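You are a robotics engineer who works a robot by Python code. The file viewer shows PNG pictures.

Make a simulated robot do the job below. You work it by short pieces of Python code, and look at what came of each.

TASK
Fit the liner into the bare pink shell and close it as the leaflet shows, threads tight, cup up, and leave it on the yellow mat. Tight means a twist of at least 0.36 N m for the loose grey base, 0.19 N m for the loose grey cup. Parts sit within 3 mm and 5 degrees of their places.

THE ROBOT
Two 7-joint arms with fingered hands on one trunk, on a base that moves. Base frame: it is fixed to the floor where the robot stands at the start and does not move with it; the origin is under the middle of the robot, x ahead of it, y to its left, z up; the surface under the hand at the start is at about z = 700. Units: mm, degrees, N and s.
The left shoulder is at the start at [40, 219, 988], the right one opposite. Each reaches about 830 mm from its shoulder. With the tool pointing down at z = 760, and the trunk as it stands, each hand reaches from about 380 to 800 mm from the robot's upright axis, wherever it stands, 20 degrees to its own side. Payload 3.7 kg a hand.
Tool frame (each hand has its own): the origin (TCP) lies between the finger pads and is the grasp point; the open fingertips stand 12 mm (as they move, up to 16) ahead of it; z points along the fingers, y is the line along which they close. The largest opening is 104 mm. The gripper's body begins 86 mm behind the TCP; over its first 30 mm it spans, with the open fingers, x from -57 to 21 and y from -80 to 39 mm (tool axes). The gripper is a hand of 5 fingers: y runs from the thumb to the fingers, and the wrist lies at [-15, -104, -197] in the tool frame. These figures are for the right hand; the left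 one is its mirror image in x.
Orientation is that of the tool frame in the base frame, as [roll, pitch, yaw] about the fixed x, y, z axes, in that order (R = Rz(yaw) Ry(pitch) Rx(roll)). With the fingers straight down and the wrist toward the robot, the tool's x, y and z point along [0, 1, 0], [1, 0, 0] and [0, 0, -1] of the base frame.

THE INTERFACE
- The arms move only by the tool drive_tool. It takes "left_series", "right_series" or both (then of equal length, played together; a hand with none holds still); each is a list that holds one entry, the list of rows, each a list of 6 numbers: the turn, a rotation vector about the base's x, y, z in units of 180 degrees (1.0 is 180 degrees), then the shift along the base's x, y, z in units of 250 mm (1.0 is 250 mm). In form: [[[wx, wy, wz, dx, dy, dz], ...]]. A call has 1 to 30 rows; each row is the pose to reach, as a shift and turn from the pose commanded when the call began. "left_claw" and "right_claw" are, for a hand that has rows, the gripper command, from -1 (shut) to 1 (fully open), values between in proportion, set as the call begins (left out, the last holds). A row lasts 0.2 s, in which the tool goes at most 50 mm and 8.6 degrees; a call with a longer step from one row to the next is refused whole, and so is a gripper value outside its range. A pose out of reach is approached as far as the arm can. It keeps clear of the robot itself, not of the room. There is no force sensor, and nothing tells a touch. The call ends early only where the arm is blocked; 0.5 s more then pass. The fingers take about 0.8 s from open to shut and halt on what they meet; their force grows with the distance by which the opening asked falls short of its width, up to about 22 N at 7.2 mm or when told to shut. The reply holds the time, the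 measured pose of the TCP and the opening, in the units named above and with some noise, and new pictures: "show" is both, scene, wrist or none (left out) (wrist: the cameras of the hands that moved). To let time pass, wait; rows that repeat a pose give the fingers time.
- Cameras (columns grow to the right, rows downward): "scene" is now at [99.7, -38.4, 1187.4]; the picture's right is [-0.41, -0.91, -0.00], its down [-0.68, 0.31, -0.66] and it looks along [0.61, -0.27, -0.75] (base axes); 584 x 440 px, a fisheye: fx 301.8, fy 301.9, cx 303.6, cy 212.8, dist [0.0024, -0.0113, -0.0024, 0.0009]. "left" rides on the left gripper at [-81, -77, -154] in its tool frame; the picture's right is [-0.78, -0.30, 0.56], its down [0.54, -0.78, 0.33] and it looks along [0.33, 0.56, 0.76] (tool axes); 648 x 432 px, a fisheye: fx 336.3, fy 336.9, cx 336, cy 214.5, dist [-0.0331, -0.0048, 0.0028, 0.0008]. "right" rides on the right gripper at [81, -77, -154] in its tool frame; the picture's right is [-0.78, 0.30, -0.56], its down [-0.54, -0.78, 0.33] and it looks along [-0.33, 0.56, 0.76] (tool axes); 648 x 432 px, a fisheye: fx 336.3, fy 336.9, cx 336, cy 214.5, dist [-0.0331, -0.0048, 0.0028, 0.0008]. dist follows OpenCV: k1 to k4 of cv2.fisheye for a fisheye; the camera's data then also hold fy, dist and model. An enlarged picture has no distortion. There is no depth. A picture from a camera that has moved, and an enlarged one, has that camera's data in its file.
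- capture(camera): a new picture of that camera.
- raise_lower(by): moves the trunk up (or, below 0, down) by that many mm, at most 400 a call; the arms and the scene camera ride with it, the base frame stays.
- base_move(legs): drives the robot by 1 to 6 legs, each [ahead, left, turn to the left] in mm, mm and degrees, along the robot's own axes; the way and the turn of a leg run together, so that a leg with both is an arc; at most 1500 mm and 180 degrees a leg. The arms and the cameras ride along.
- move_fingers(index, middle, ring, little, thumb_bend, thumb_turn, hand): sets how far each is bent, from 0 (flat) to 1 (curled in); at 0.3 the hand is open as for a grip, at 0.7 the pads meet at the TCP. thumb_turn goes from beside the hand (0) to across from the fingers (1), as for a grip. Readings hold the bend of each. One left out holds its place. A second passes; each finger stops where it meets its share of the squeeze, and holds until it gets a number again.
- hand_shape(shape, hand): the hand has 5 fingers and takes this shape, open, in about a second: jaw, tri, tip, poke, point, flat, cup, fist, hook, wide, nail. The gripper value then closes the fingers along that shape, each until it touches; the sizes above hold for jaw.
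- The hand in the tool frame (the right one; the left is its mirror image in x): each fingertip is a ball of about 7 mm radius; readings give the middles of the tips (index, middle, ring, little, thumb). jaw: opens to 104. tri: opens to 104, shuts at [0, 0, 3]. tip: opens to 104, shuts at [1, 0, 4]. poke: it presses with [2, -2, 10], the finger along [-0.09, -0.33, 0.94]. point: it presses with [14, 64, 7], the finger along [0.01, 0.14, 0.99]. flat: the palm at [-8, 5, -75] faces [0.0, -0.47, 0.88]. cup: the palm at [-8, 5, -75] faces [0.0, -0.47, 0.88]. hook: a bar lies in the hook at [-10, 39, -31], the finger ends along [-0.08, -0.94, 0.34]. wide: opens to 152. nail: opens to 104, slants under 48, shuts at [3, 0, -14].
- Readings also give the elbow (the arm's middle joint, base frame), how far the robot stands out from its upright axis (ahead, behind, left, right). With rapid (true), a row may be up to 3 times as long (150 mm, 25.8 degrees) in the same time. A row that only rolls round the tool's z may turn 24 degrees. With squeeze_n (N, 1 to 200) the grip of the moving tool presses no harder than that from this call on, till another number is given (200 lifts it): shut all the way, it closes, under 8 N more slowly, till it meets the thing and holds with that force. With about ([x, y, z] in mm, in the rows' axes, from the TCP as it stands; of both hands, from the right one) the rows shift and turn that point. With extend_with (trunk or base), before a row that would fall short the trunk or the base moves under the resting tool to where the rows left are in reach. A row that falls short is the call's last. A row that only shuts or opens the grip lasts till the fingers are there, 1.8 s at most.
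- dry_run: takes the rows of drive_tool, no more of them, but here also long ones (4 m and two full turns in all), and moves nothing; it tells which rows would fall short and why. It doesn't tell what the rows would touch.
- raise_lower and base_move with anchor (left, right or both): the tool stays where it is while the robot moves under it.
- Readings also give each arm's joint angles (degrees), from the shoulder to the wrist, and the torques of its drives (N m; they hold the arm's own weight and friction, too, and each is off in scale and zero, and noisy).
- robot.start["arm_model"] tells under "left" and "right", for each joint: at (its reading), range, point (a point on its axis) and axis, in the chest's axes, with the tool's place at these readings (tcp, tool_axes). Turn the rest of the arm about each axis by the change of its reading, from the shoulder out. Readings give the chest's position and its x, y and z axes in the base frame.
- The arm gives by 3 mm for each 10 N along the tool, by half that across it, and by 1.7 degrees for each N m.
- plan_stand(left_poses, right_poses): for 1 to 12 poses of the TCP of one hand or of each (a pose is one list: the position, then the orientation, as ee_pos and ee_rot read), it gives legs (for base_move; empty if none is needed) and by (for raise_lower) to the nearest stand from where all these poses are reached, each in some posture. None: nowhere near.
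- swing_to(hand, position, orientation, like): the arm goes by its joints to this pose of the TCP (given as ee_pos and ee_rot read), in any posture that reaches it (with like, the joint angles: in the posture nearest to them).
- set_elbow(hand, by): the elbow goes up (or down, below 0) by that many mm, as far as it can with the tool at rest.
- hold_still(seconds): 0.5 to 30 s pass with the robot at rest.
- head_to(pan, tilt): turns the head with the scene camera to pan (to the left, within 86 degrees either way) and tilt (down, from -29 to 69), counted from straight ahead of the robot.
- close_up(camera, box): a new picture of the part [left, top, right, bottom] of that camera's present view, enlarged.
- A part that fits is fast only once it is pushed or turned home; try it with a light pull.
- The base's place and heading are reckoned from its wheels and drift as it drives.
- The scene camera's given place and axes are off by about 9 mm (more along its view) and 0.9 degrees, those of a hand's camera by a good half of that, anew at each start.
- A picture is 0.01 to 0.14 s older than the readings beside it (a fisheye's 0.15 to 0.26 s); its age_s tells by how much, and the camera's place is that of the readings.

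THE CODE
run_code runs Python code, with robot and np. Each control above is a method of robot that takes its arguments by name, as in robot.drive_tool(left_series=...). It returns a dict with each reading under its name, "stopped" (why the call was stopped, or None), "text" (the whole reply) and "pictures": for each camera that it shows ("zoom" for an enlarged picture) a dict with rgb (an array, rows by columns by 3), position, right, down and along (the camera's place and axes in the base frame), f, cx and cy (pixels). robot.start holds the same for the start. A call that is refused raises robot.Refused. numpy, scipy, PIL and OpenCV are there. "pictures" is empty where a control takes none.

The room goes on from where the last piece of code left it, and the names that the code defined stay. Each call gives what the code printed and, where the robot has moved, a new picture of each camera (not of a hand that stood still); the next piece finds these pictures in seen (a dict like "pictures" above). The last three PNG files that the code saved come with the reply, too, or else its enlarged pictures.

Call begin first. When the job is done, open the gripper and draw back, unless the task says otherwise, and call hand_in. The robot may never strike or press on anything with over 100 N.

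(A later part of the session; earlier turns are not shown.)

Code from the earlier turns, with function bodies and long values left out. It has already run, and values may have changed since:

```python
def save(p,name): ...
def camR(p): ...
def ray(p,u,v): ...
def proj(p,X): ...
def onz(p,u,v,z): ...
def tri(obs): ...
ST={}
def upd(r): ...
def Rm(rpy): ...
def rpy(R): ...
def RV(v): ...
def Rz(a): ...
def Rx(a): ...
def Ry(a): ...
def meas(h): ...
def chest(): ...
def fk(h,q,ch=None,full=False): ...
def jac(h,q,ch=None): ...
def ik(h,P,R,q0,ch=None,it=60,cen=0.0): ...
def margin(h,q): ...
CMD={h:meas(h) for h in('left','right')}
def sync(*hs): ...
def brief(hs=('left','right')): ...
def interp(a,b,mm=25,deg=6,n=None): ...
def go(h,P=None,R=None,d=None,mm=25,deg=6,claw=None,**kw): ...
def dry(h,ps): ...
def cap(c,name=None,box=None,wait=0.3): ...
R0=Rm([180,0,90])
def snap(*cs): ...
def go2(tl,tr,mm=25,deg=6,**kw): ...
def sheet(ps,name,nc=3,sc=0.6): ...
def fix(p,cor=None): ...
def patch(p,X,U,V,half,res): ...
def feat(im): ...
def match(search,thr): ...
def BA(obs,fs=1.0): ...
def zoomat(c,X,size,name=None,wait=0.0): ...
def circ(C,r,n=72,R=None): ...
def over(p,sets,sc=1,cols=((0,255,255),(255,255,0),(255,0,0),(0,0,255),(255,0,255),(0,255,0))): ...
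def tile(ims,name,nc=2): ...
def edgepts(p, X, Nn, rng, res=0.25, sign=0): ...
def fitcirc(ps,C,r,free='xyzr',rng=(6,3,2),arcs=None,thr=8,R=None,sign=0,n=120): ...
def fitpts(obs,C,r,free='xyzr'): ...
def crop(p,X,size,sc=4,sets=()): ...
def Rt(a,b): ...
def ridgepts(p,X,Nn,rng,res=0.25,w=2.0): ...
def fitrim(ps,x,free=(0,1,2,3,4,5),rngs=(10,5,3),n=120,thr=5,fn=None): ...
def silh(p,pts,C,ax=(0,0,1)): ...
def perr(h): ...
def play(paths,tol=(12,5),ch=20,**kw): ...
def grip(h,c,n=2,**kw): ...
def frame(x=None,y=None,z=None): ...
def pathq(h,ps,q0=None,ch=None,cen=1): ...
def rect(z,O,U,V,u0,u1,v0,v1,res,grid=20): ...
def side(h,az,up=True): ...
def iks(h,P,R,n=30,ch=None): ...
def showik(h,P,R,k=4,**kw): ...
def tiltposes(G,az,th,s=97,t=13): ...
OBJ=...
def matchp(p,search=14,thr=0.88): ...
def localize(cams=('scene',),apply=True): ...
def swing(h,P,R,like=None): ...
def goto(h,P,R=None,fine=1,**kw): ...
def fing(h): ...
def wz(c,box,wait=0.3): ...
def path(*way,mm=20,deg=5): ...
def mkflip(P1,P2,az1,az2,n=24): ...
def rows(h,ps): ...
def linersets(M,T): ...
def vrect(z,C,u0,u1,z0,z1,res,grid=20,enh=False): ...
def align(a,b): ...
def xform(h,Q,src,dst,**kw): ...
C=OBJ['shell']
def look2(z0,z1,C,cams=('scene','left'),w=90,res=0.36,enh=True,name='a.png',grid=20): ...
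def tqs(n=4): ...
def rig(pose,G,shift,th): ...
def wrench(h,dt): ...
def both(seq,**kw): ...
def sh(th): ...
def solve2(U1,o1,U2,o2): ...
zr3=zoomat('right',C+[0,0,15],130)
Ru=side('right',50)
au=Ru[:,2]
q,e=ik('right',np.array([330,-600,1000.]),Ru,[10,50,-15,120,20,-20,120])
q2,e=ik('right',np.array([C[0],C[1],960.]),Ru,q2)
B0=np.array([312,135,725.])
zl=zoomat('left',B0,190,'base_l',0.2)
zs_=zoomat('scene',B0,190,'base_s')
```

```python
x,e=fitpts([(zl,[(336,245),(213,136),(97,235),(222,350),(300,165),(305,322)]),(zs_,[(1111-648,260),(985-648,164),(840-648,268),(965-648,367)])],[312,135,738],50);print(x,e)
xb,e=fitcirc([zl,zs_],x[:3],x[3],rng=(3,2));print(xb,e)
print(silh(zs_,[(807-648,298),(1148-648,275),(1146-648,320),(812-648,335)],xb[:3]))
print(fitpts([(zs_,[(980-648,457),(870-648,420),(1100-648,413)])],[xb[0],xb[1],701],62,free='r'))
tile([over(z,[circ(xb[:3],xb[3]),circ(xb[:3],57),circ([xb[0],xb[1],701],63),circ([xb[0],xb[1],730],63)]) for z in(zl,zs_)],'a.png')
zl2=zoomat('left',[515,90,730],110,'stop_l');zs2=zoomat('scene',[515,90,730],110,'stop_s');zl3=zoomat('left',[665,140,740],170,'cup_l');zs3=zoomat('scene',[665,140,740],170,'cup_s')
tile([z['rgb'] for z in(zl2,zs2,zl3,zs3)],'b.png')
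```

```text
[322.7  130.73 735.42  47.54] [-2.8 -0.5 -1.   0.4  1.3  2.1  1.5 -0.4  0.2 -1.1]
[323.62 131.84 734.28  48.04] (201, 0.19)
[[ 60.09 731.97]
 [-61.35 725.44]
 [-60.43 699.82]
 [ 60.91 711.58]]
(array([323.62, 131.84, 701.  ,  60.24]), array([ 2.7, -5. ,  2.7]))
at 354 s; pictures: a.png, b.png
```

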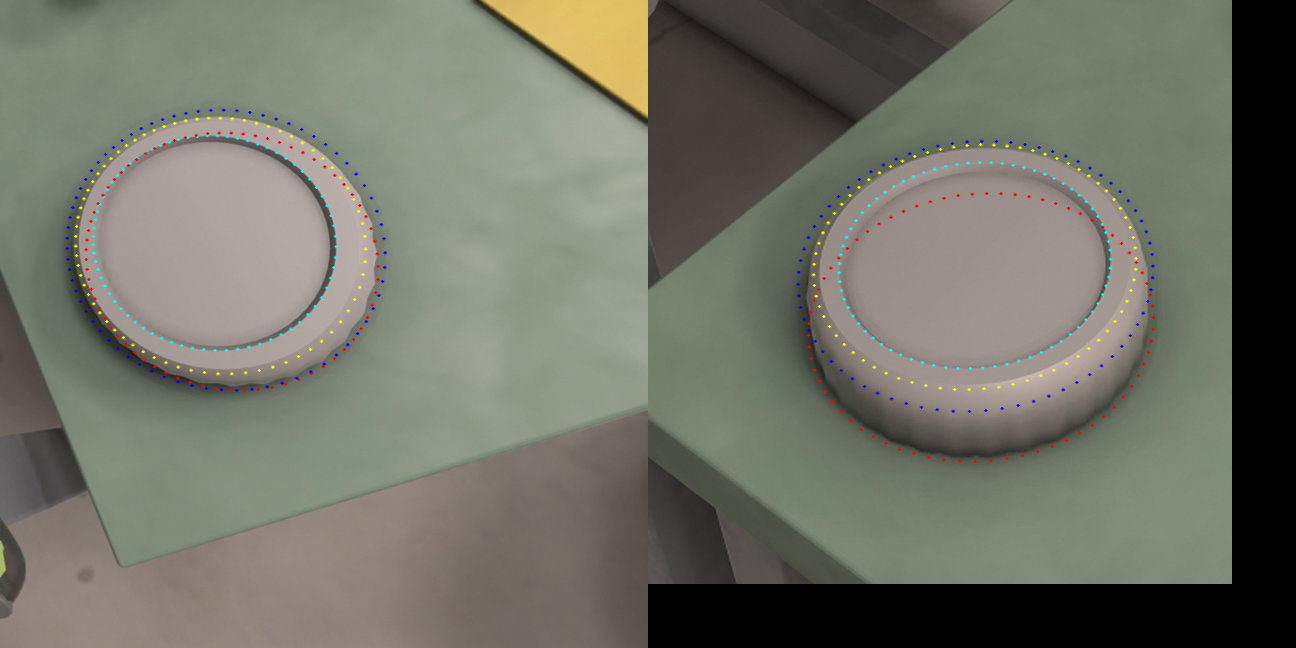

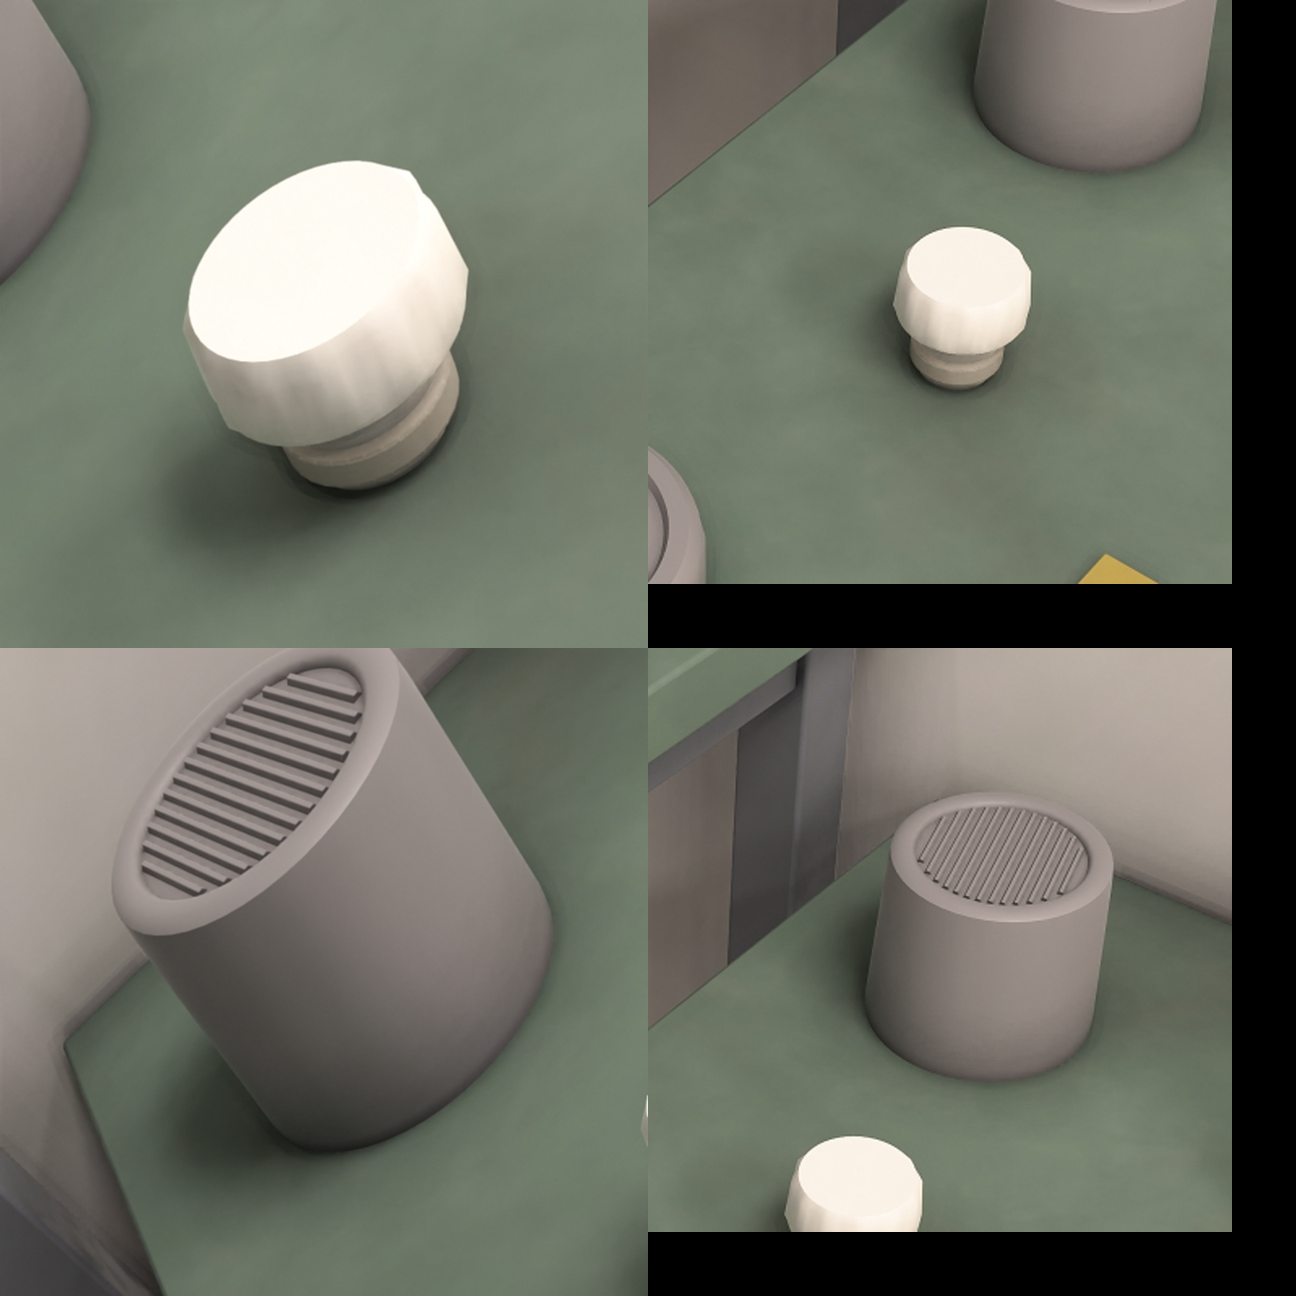

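```python
OBJ['base']=np.array([323.6,131.8,734.5]);B0=OBJ['base']
Rb=Rz(10)@R0@Ry(-12);hx=Rz(10)@R0[:,0]
Pb=B0*[1,1,0]+[0,0,715.5]-hx*8
r=goto('left',Pb+[0,0,70],Rb,mm=20);r=goto('left',Pb+[0,0,20],Rb,mm=10);t0=tqs(1)
r=goto('left',Pb,Rb,mm=5);t=tqs(1);print(wrench('left',t['left']-t0['left']),perr('left'));brief(['left'])
ims=[zoomat('left',B0,190,None,0.2)['rgb'],zoomat('scene',B0,220)['rgb']]
r=grip('left',0.8,3);r=grip('left',-1,8);fing('left');t=tqs(1);print(wrench('left',t['left']-t0['left']))
ims+=[zoomat('left',B0,190,None,0.2)['rgb'],zoomat('scene',B0,220)['rgb']]
tile(ims,'a.png')
```

```text
[ 1.52 -0.72 -1.34  0.03  0.16 -0.03] (array([-0.09, -1.52,  0.5 ]), array([-0.48, -0.18,  0.12]))
left [324.9, 122.4, 716.0] [179.9, 12.5, 100.1] w 151.7 q [-1.0, 68.7, -19.9, 98.8, 54.0, -36.2, 36.5] tq [7.97, 12.05, 5.5, 1.55, -0.2, 0.73, 0.1]
left w 114.0 [0.27, 0.27, 0.27, 0.31, 0.38, 0.97] [[-7.7, 64.8, -1.0], [11.0, 64.9, 0.7], [27.5, 64.0, -2.6], [42.1, 57.0, -19.0], [-1.0, -65.2, -0.9]]
[ 1.43  0.63 -3.21 -0.11  0.13 -0.24]
at 366 s; pictures: scene, left, a.png
```

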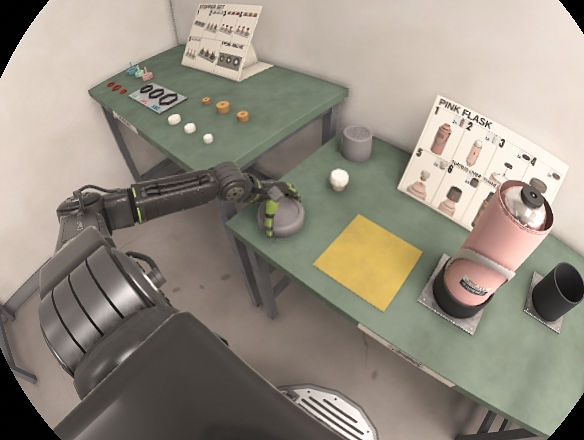

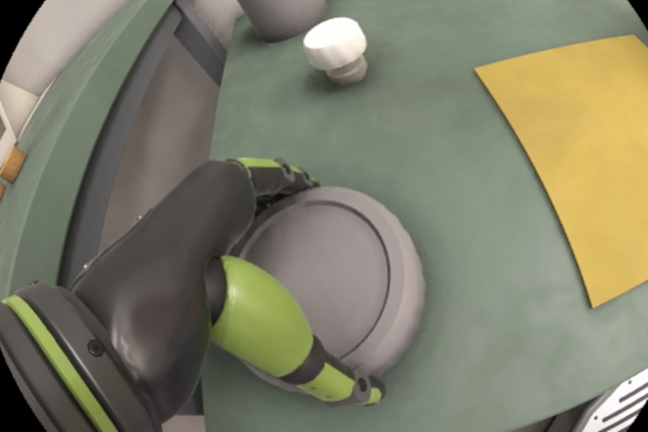

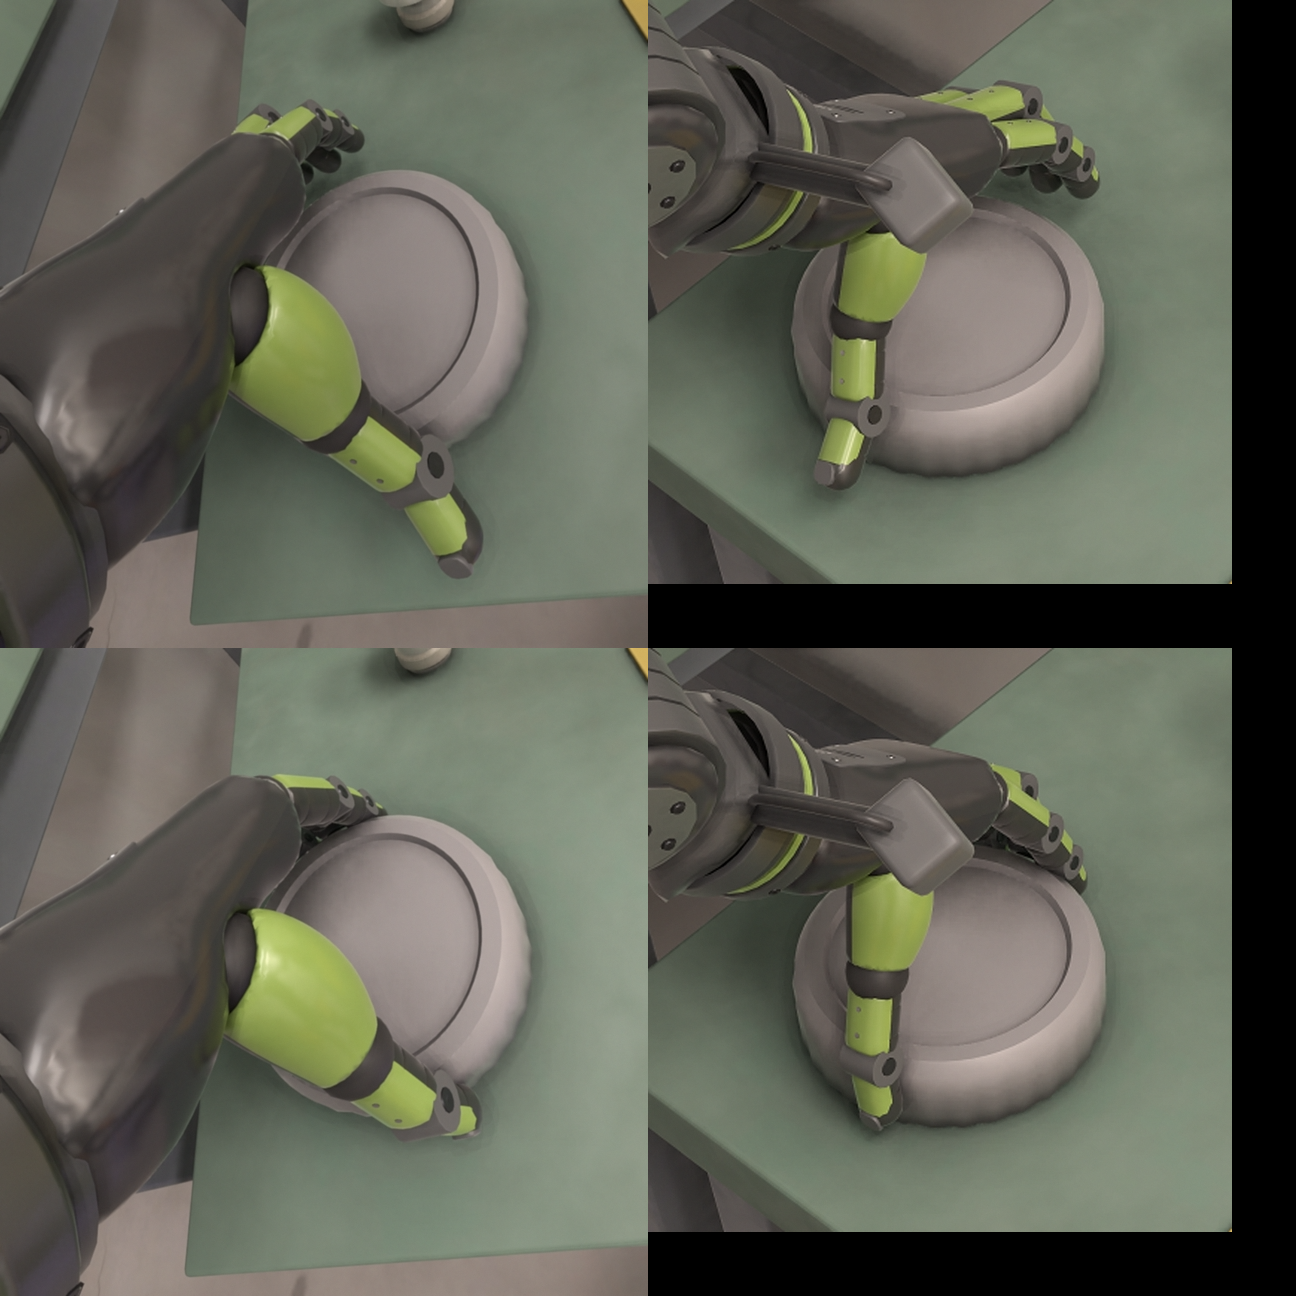

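```python
P,R=meas('left');BT=(R.T@(B0-P),R.T@np.array([0,0,1.]))
r=go('left',d=[0,0,30],mm=6);upd(robot.hold_still(seconds=1));fing('left')
P,R=meas('left');Bc=P+R@BT[0]
zl=zoomat('left',Bc,170,None,0.2);zs_=zoomat('scene',Bc,200)
def efn(p,X,Nn,rg): return edgepts(p,X,Nn,rg)
xb,e=fitrim([zl,zs_],np.r_[Bc,48,0,0],free=(0,1,2,4,5),rngs=(8,4,2),thr=10,fn=efn);print(Bc,xb,e)
tile([over(z,[circ(xb[:3],48,72,Rt(*xb[4:])),circ(Bc-[0,0,34],61)]) for z in(zl,zs_)],'a.png')
```

```text
left w 115.5 [0.28, 0.27, 0.27, 0.33, 0.19, 0.97] [[-7.4, 63.6, -0.5], [11.4, 64.6, 0.9], [26.4, 63.4, -1.9], [43.0, 56.8, -18.2], [-0.1, -64.9, -1.3]]
[322.89 132.38 762.31] [323.66 131.65 763.06  48.     0.91  -1.91] (139, 0.43)
at 368 s; pictures: scene, left, a.png
```

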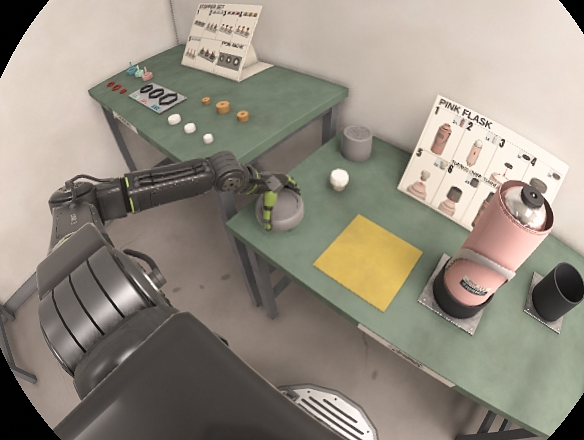

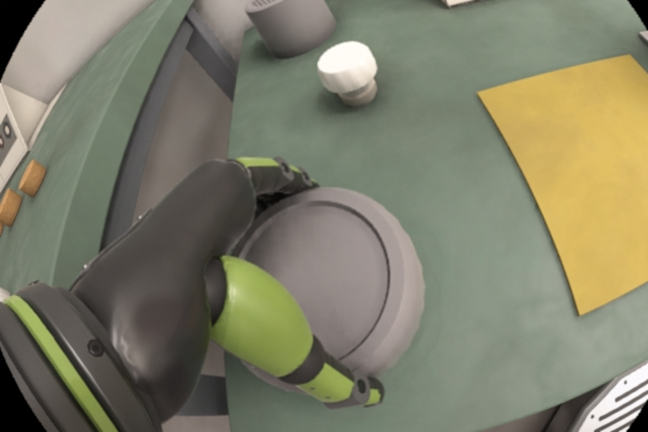

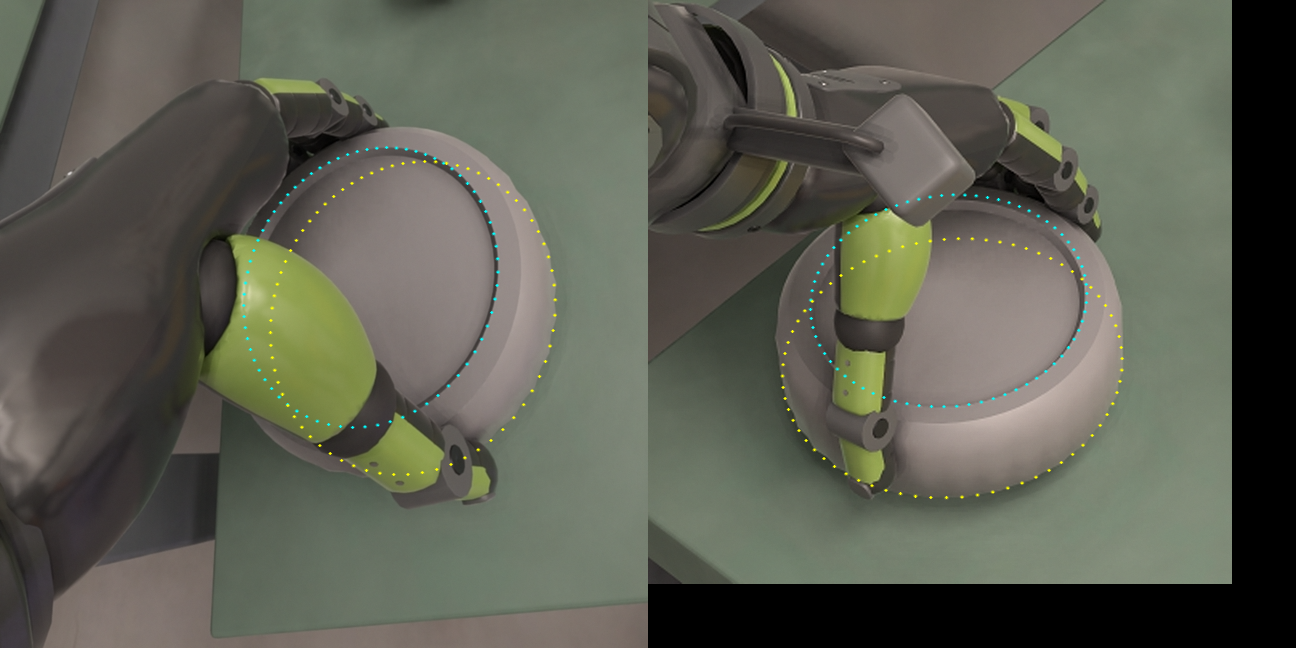

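```python
r=go('left',[350,50,1000],mm=25)
upd(robot.head_to(pan=-5,tilt=35))
Gh=np.array([C[0],C[1],957.])
print(dry('right',interp(CMD['right'],(Gh-au*120,Ru),mm=20)+interp((Gh-au*120,Ru),(Gh,Ru),mm=20)))
r=goto('right',Gh-au*120,Ru,mm=20);upd(robot.hold_still(seconds=0.5));brief();print(ST['right_elbow'])
zs=look2(880,1070,C,cams=('scene','right'),w=90,res=0.3,enh=False)
```

```text
every row is in reach
right fingertips at the last pose, as now bent (base frame): [[467.0, -412.0, 962.0], [469.0, -412.0, 945.0], [466.0, -415.0, 928.0], [449.0, -428.0, 910.0], [340.0, -306.0, 956.0]]
left [350.9, 49.4, 1000.6] [179.9, 12.4, 100.0] w 113.9 q [43.6, 67.6, -17.8, 115.3, 67.8, -87.1, 45.3] tq [11.0, 8.23, 5.24, -0.05, -0.44, 0.73, 0.12]
right [337.4, -442.2, 956.4] [-171.4, -89.7, 41.6] w 151.8 q [14.4, 59.8, -49.3, 135.3, 138.0, 48.9, -1.2] tq [7.07, 6.19, 4.59, 3.47, -0.8, 0.11, -0.01]
[-20.2, -779.2, 949.8]
scene [-0.11 -0.99  0.  ] [   6.06 -304.03 1345.07]
right [ 0.56 -0.83  0.  ] [ 180.09 -506.32 1033.24]
at 376 s; pictures: scene, right, left, a.png
```

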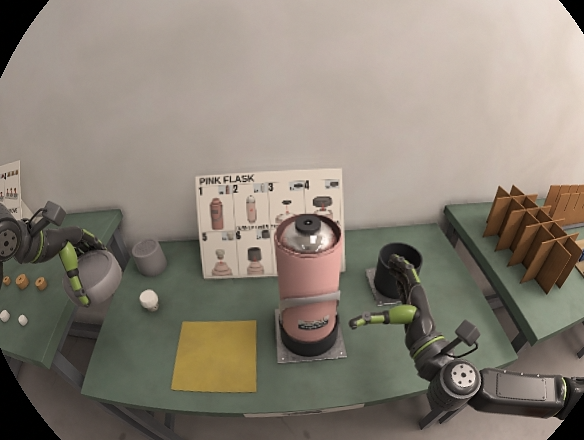

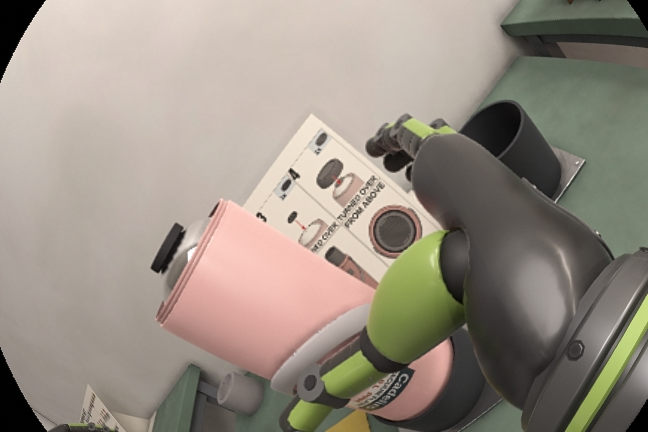

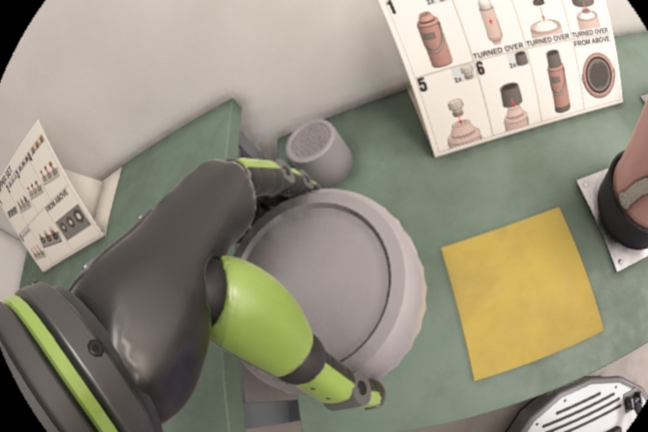

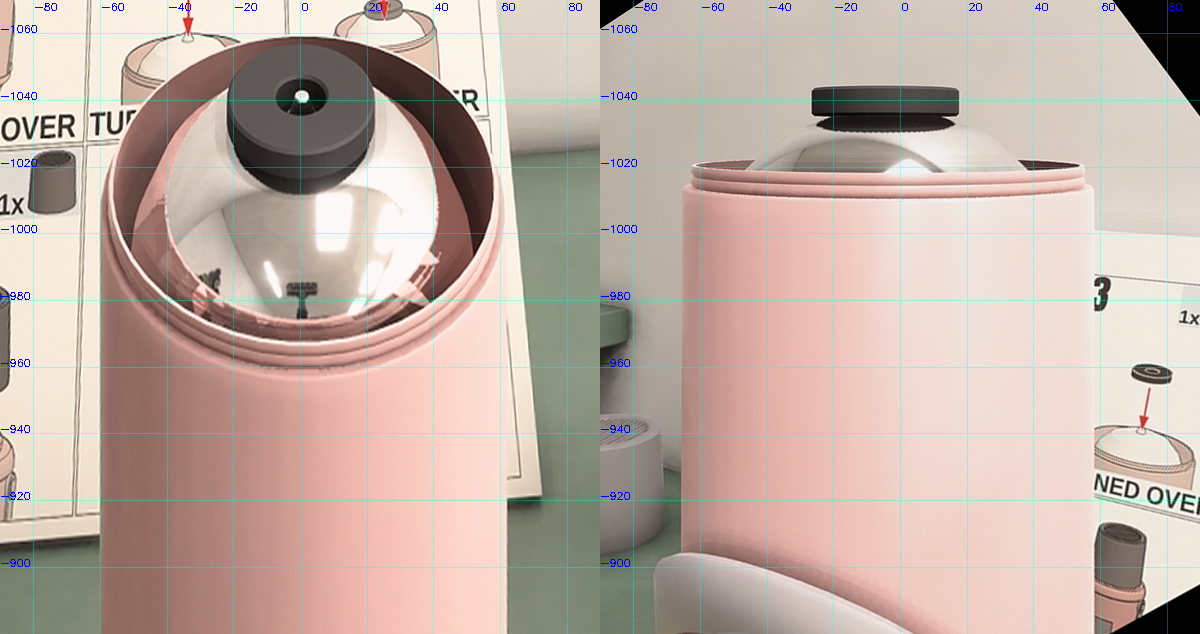

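```python
Gh=np.array([411.0,-348.8,957.])
r=goto('right',Gh-au*30,Ru,mm=12);t0=tqs(1)
r=goto('right',Gh-au*2-Ru[:,1]*1,Ru,mm=5);t=tqs(1);print(wrench('right',t['right']-t0['right']),perr('right'));t0=t
r=grip('right',0.8,3);r=grip('right',-1,8);fing('right');t=tqs(1);print(wrench('right',t['right']-t0['right']));brief(['right'])
zs=look2(880,1070,C,cams=('scene','right'),w=90,res=0.3,enh=False)
```

```text
[ 0.62  2.01  1.16  0.    0.1  -0.32] (array([-0.55, -0.01,  1.4 ]), array([0.09, 0.39, 0.3 ]))
right w 107.7 [0.28, 0.29, 0.29, 0.32, 0.34, 0.96] [[5.8, 62.4, 0.7], [-11.1, 61.3, 3.5], [-26.6, 62.1, -0.2], [-41.2, 55.9, -17.9], [0.5, -64.8, -0.2]]
[ 1.24  4.09  0.38  0.16  0.38 -0.34]
right [407.9, -351.1, 957.6] [130.7, -89.6, 99.7] w 107.6 q [29.6, 37.3, -56.1, 121.1, 146.3, 52.1, -16.5] tq [10.53, 0.86, 4.11, 4.32, -0.44, -0.54, 0.24]
scene [-0.11 -0.99  0.  ] [   6.56 -303.93 1345.06]
right [ 0.39 -0.92  0.  ] [ 253.59 -416.63 1035.34]
at 387 s; pictures: scene, right, a.png
```

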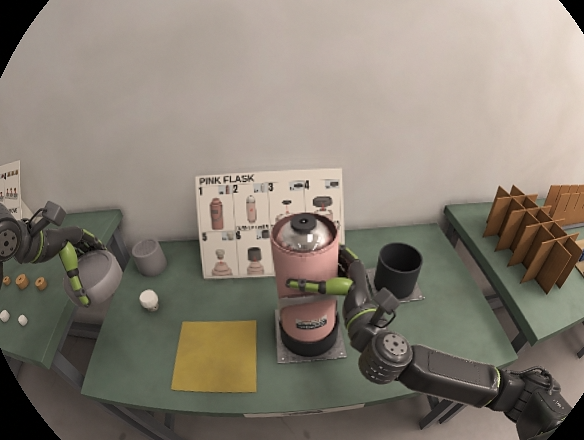

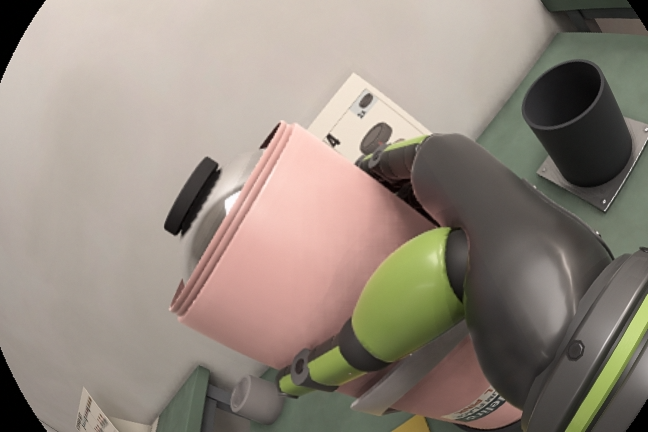

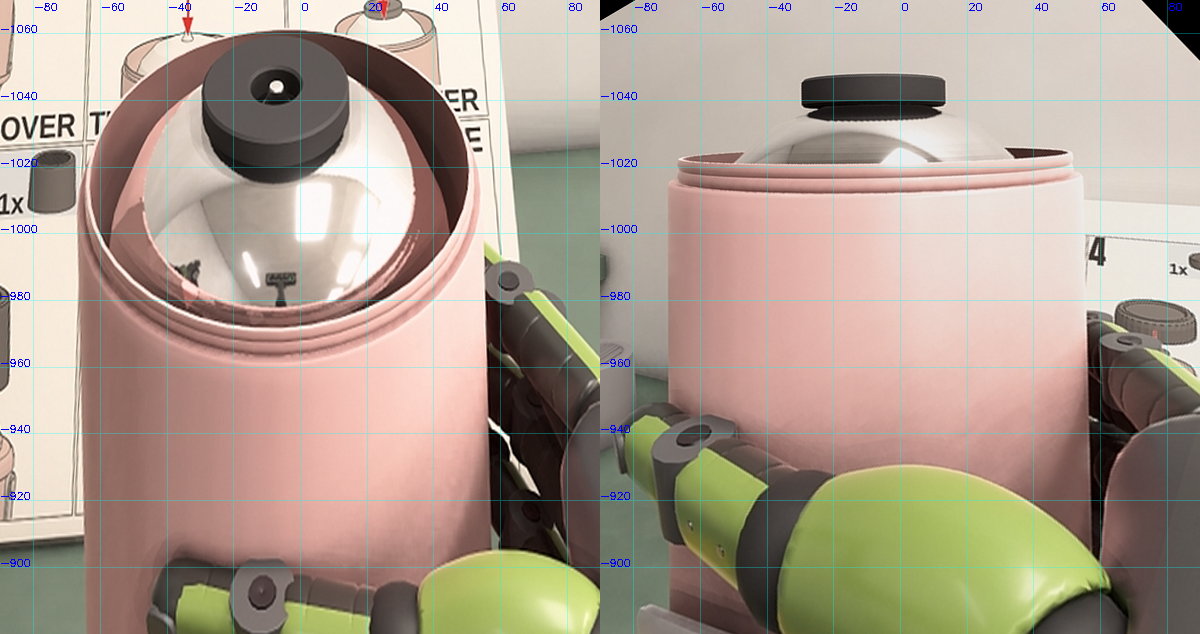

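```python
r=go('right',d=[-2.5,-7,-1.5],mm=2);t=tqs(1);print(wrench('right',t['right']-t0['right']));brief(['right']);fing('right')
zs=look2(880,1070,C,cams=('scene','right'),w=90,res=0.3,enh=False)
```

```text
[ 1.68  0.58  0.27 -0.18  0.21 -0.19]
right [404.7, -356.9, 956.0] [-80.3, -89.6, -49.5] w 106.5 q [28.7, 38.2, -55.5, 121.7, 146.1, 51.6, -15.4] tq [10.66, 2.43, 5.04, 3.44, -0.82, 0.02, -0.08]
right w 106.5 [0.28, 0.29, 0.29, 0.32, 0.34, 0.97] [[5.8, 62.4, 0.7], [-11.1, 61.3, 2.9], [-27.5, 61.2, -0.3], [-41.8, 54.6, -17.7], [-0.1, -65.5, -0.7]]
scene [-0.11 -0.99  0.  ] [   6.56 -303.22 1345.07]
right [ 0.41 -0.91  0.  ] [ 250.85 -422.46 1032.97]
at 389 s; pictures: scene, right, a.png
```

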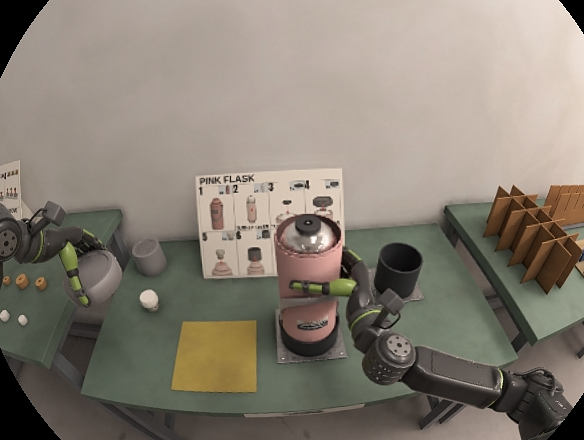

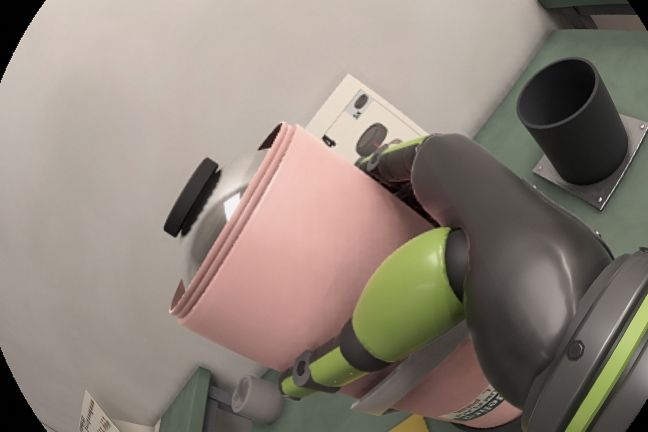

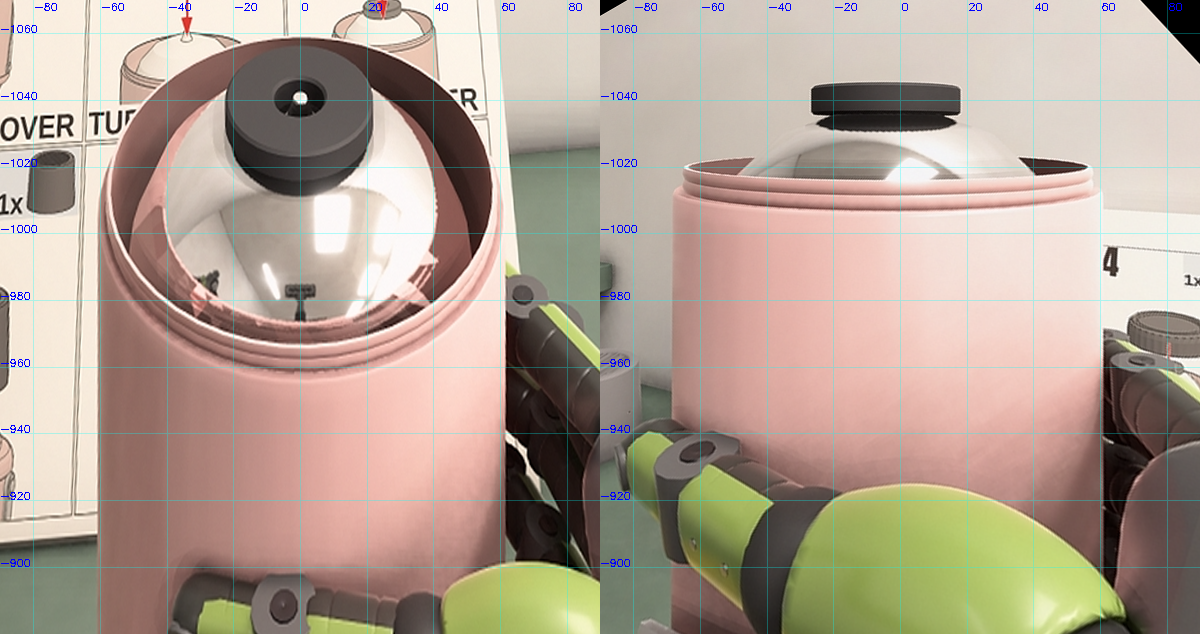

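```python
def basepose(yaw,ztop,c=None):
    c=C if c is None else c
    R=Rz(yaw)@R0@Ry(-12);return np.array([c[0],c[1],ztop])-R@BT[0],R
ps=path(CMD['left'],(np.array([380,-100,1090.]),basepose(10,0)[1]),basepose(20,1110),mm=40)+[basepose(y,1055) for y in range(20,-101,-15)]
print(len(ps),dry('left',ps));print([o[0].round(0) for o in pathq('left',ps)][-9::2])
r=go('left',[380,-100,1090],basepose(10,0)[1],mm=25)
r=go('left',*basepose(20,1110),mm=20)
r=goto('left',*basepose(20,1092),mm=6);upd(robot.head_to(pan=-5,tilt=28));upd(robot.hold_still(seconds=0.7));brief();fing('left')
zs=look2(980,1120,C,cams=('scene','right'),w=90,res=0.3,enh=False,grid=10)
```

```text
21 every row is in reach
left fingertips at the last pose, as now bent (base frame): [[387.0, -409.0, 1040.0], [402.0, -412.0, 1035.0], [419.0, -413.0, 1033.0], [439.0, -410.0, 1048.0], [416.0, -282.0, 1041.0]]
[array([111.,   6., -96.,  85.,  73., -84., 105.]), array([104.,  15., -88.,  89.,  73., -72.,  73.]), array([ 96.,  17., -78.,  82.,  87., -67.,  31.]), array([ 91.,  11., -69.,  65., 102., -77., -12.]), array([ 95.,  -3., -66.,  35., 111., -97., -52.])]
left [415.9, -357.0, 1076.8] [-179.7, 11.7, 110.5] w 113.7 q [102.2, 5.0, -77.6, 83.1, 62.0, -98.8, 96.8] tq [17.76, 1.85, 5.36, -1.65, -0.89, 0.15, 0.12]
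right [406.0, -358.9, 956.3] [-94.4, -89.6, -35.3] w 107.0 q [28.1, 38.1, -55.3, 121.4, 145.4, 51.2, -15.3] tq [9.65, 2.69, 4.8, 3.58, -0.7, -0.06, -0.01]
left w 113.7 [0.29, 0.28, 0.28, 0.33, 0.16, 0.97] [[-7.3, 62.2, -0.4], [9.8, 63.5, 2.3], [25.5, 62.2, -0.5], [42.8, 54.0, -17.0], [0.7, -67.0, -2.6]]
scene [-0.11 -0.99  0.  ] [  10.86 -306.25 1361.64]
right [ 0.42 -0.91  0.  ] [ 251.06 -423.57 1033.56]
at 399 s; pictures: scene, left, a.png
```

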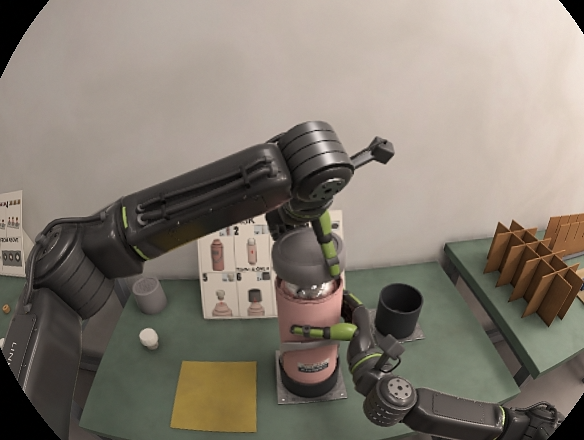

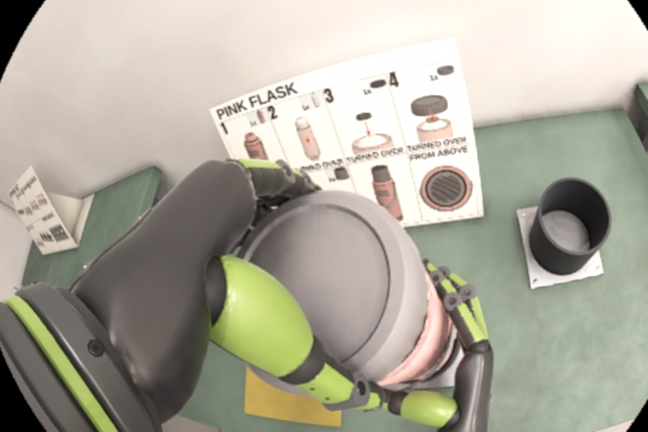

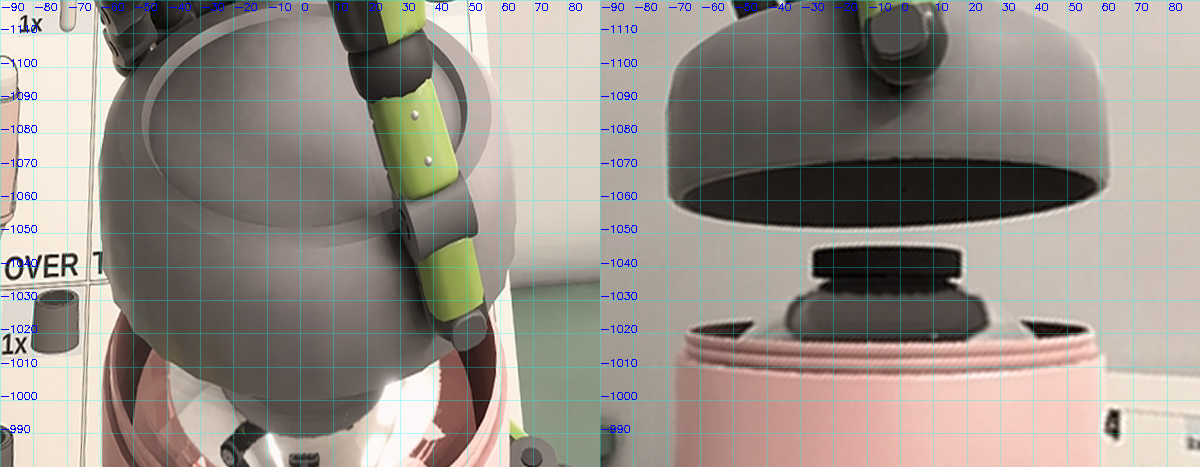

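```python
zS=zs[0];zR=zs[1]
v=np.array([0.91,0.42,0])
tl=-v*1.9
xb,e=fitrim([zS],[C[0]-2,C[1]-1,1092.3,48,tl[0],tl[1]],free=(0,1),rngs=(8,4,2),thr=8,fn=efn);print(xb,e)
xs,e=fitrim([zS],[C[0],C[1],1022,57,0,0],free=(0,1),rngs=(6,3,2),thr=12);print(xs,e)
zL=zoomat('left',[C[0],C[1],1060],200)
xb2,e=fitrim([zL],xb,free=(0,1),rngs=(8,4,2),thr=8,fn=efn);print(xb2,e)
tile([over(z,[circ(x[:3],48,72,Rt(*x[4:])),circ(xs[:3],57),circ(x[:3]-Rt(*x[4:])@[0,0,33.5],61.3,72,Rt(*x[4:])),circ(xs[:3]-[0,0,7],60.5)]) for z,x in((zS,xb),(zL,xb2),(zR,xb))],'a.png')
```

```text
[ 408.65 -349.64 1092.3    48.     -1.73   -0.8 ] (95, 0.68)
[ 409.73 -349.93 1022.     57.      0.      0.  ] (34, 0.31)
[ 410.23 -349.85 1092.3    48.     -1.73   -0.8 ] (77, 0.02)
at 399 s; pictures: a.png
```

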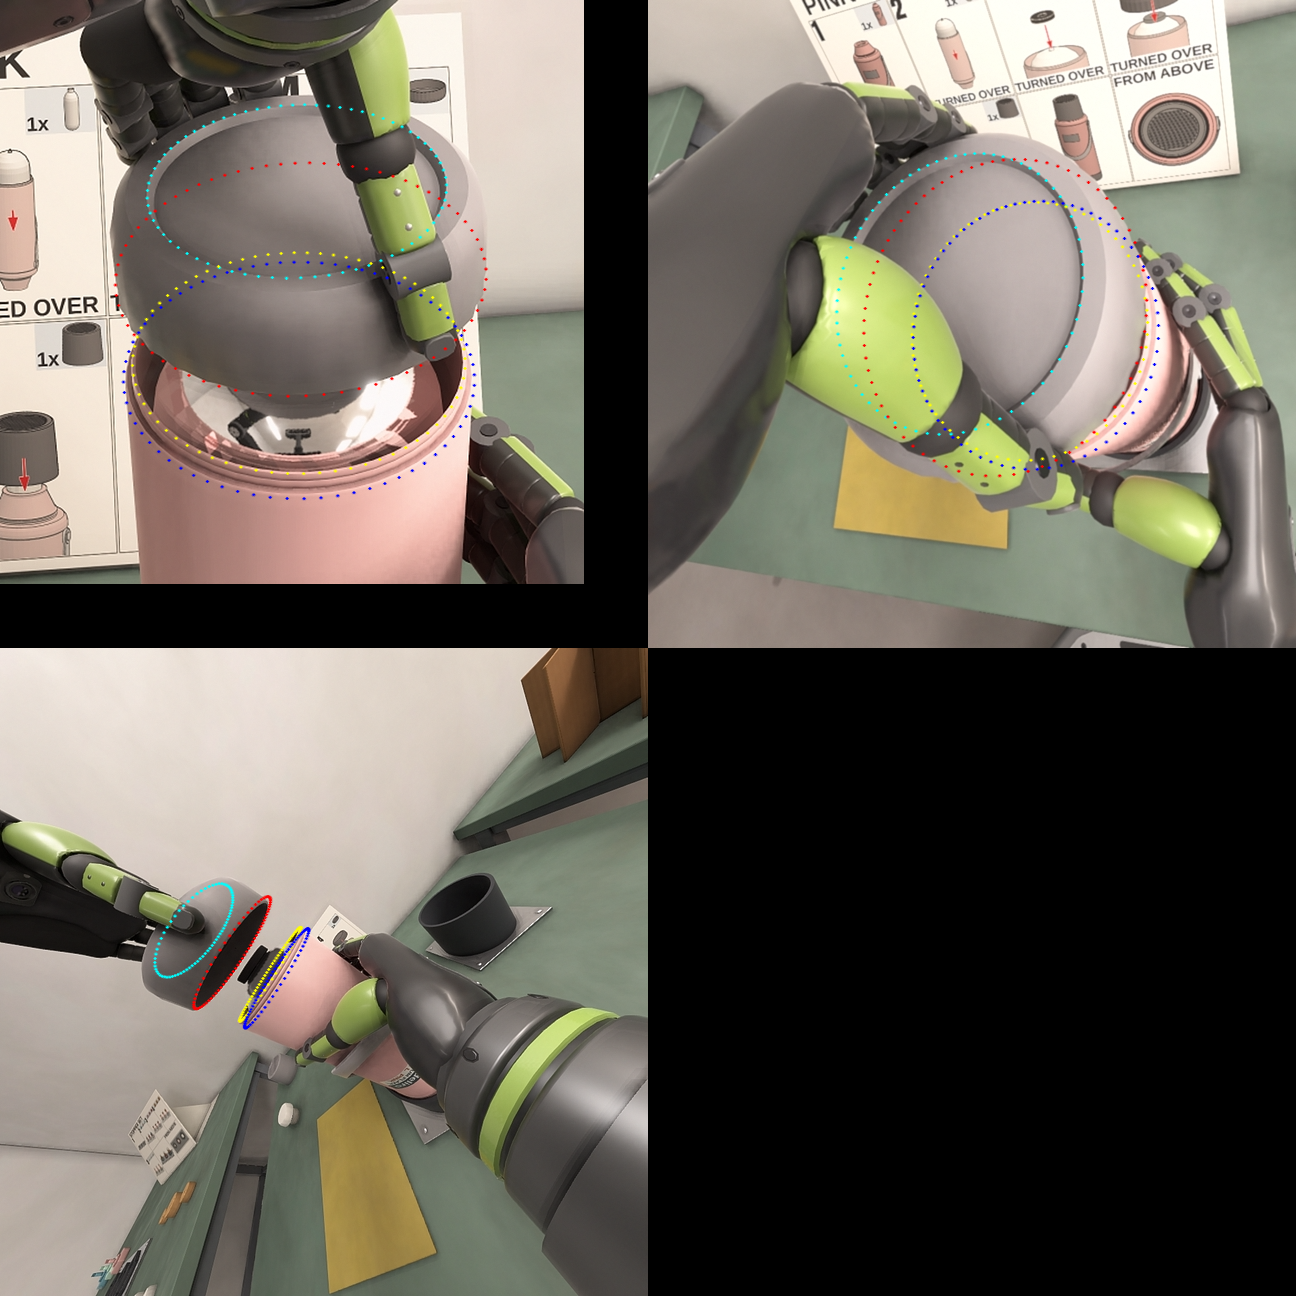

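```python
OBJ['shell']=np.array([410.,-349.8,1021.8]);C=OBJ['shell']
Qc=align(Rt(-1.6,-0.7)@[0,0,1],[0,0,1])
r=xform('left',Qc,xb[:3],[409.9,-349.9,1061],mm=5,deg=1);upd(robot.hold_still(seconds=0.7));brief(['left'])
def sideR(C,z0=990,z1=1080,w=80,res=0.2,box=(130,90,340,350),cam='right'):
    z=wz(cam,box,0.2);im,U=vrect(z,C,-w,w,z0,z1,res,grid=10);return im,z,U
im,zR,U=sideR(C);print(U,zR['position'])
zS=zoomat('scene',C+[0,0,10],170);im2,U2=vrect(zS,C,-80,80,950,1070,0.2,grid=10)
tile([im,im2],'a.png',1)
```

```text
left [417.5, -356.8, 1044.3] [-179.6, 10.5, 110.4] w 113.8 q [99.6, 5.0, -80.5, 84.4, 60.4, -97.2, 98.4] tq [17.91, 1.71, 5.43, -1.61, -0.89, 0.09, 0.13]
[ 0.42 -0.91  0.  ] [ 250.96 -423.57 1033.56]
at 402 s; pictures: scene, left, a.png
```

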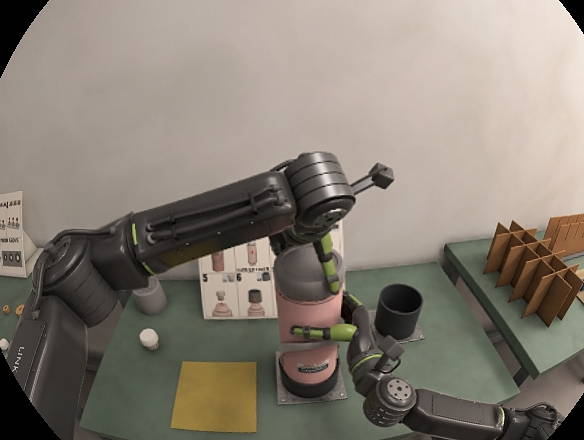

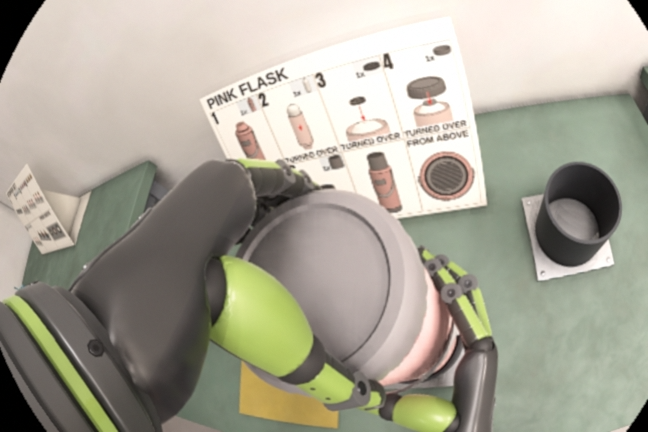

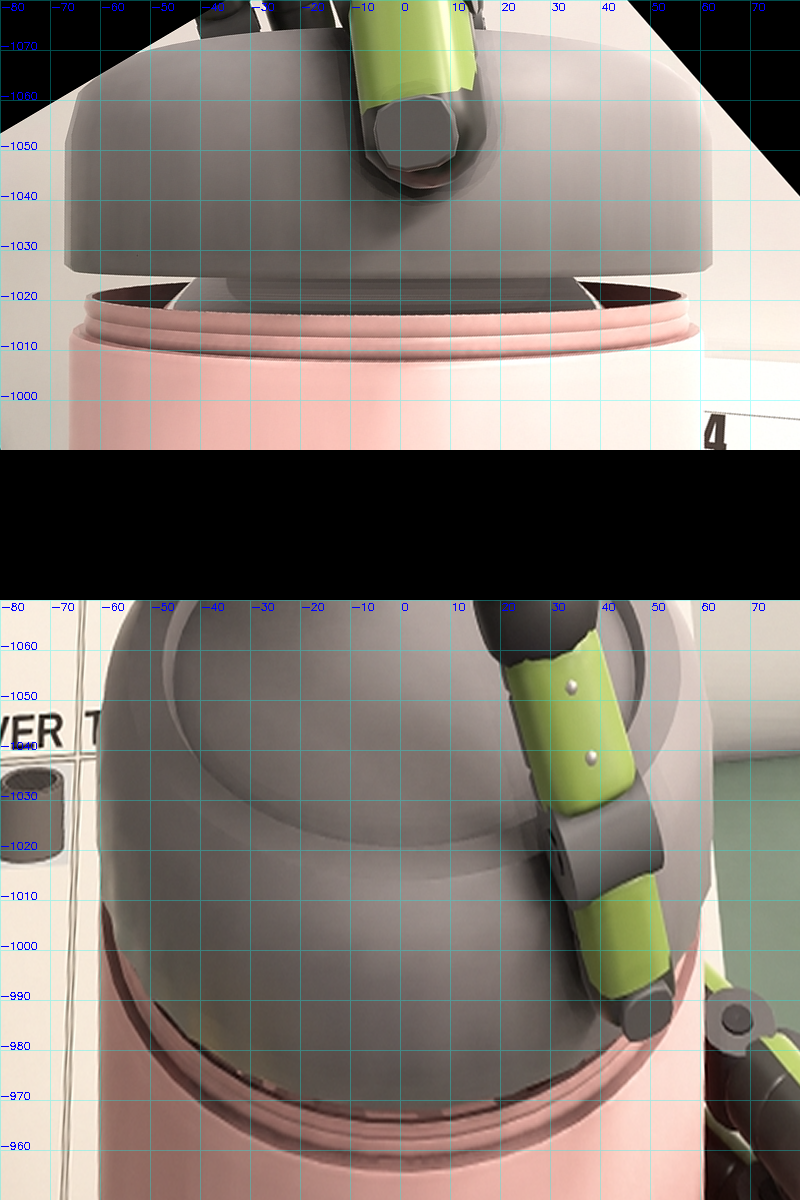

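```python
T0=tqs(3)
for dz in(-3,-2,-1.5,-1.5,-1.5,-1.5,-1.5):
    r=go('left',d=[0,0,dz],mm=2);t=tqs(2);w=wrench('left',t['left']-T0['left']);print(w,ST['left_ee_pos'])
    if w[2]<-4: break
im,zR,U=sideR(C);tile([im],'a.png',1)
```

```text
[-0.39  0.64  0.06 -0.13 -0.06 -0.07] [416.3, -357.6, 1041.8]
[-1.3   1.48 -0.52 -0.42 -0.26 -0.2 ] [416.9, -358.1, 1040.7]
[ 0.73  0.03 -0.6  -0.19  0.19 -0.01] [416.5, -357.3, 1038.3]
[ 1.6  -0.79 -2.66  0.02  0.35  0.09] [416.4, -357.2, 1038.2]
[ 2.35 -0.75 -6.45 -0.02  0.35  0.09] [416.8, -358.5, 1038.9]
at 411 s; pictures: scene, left, a.png
```

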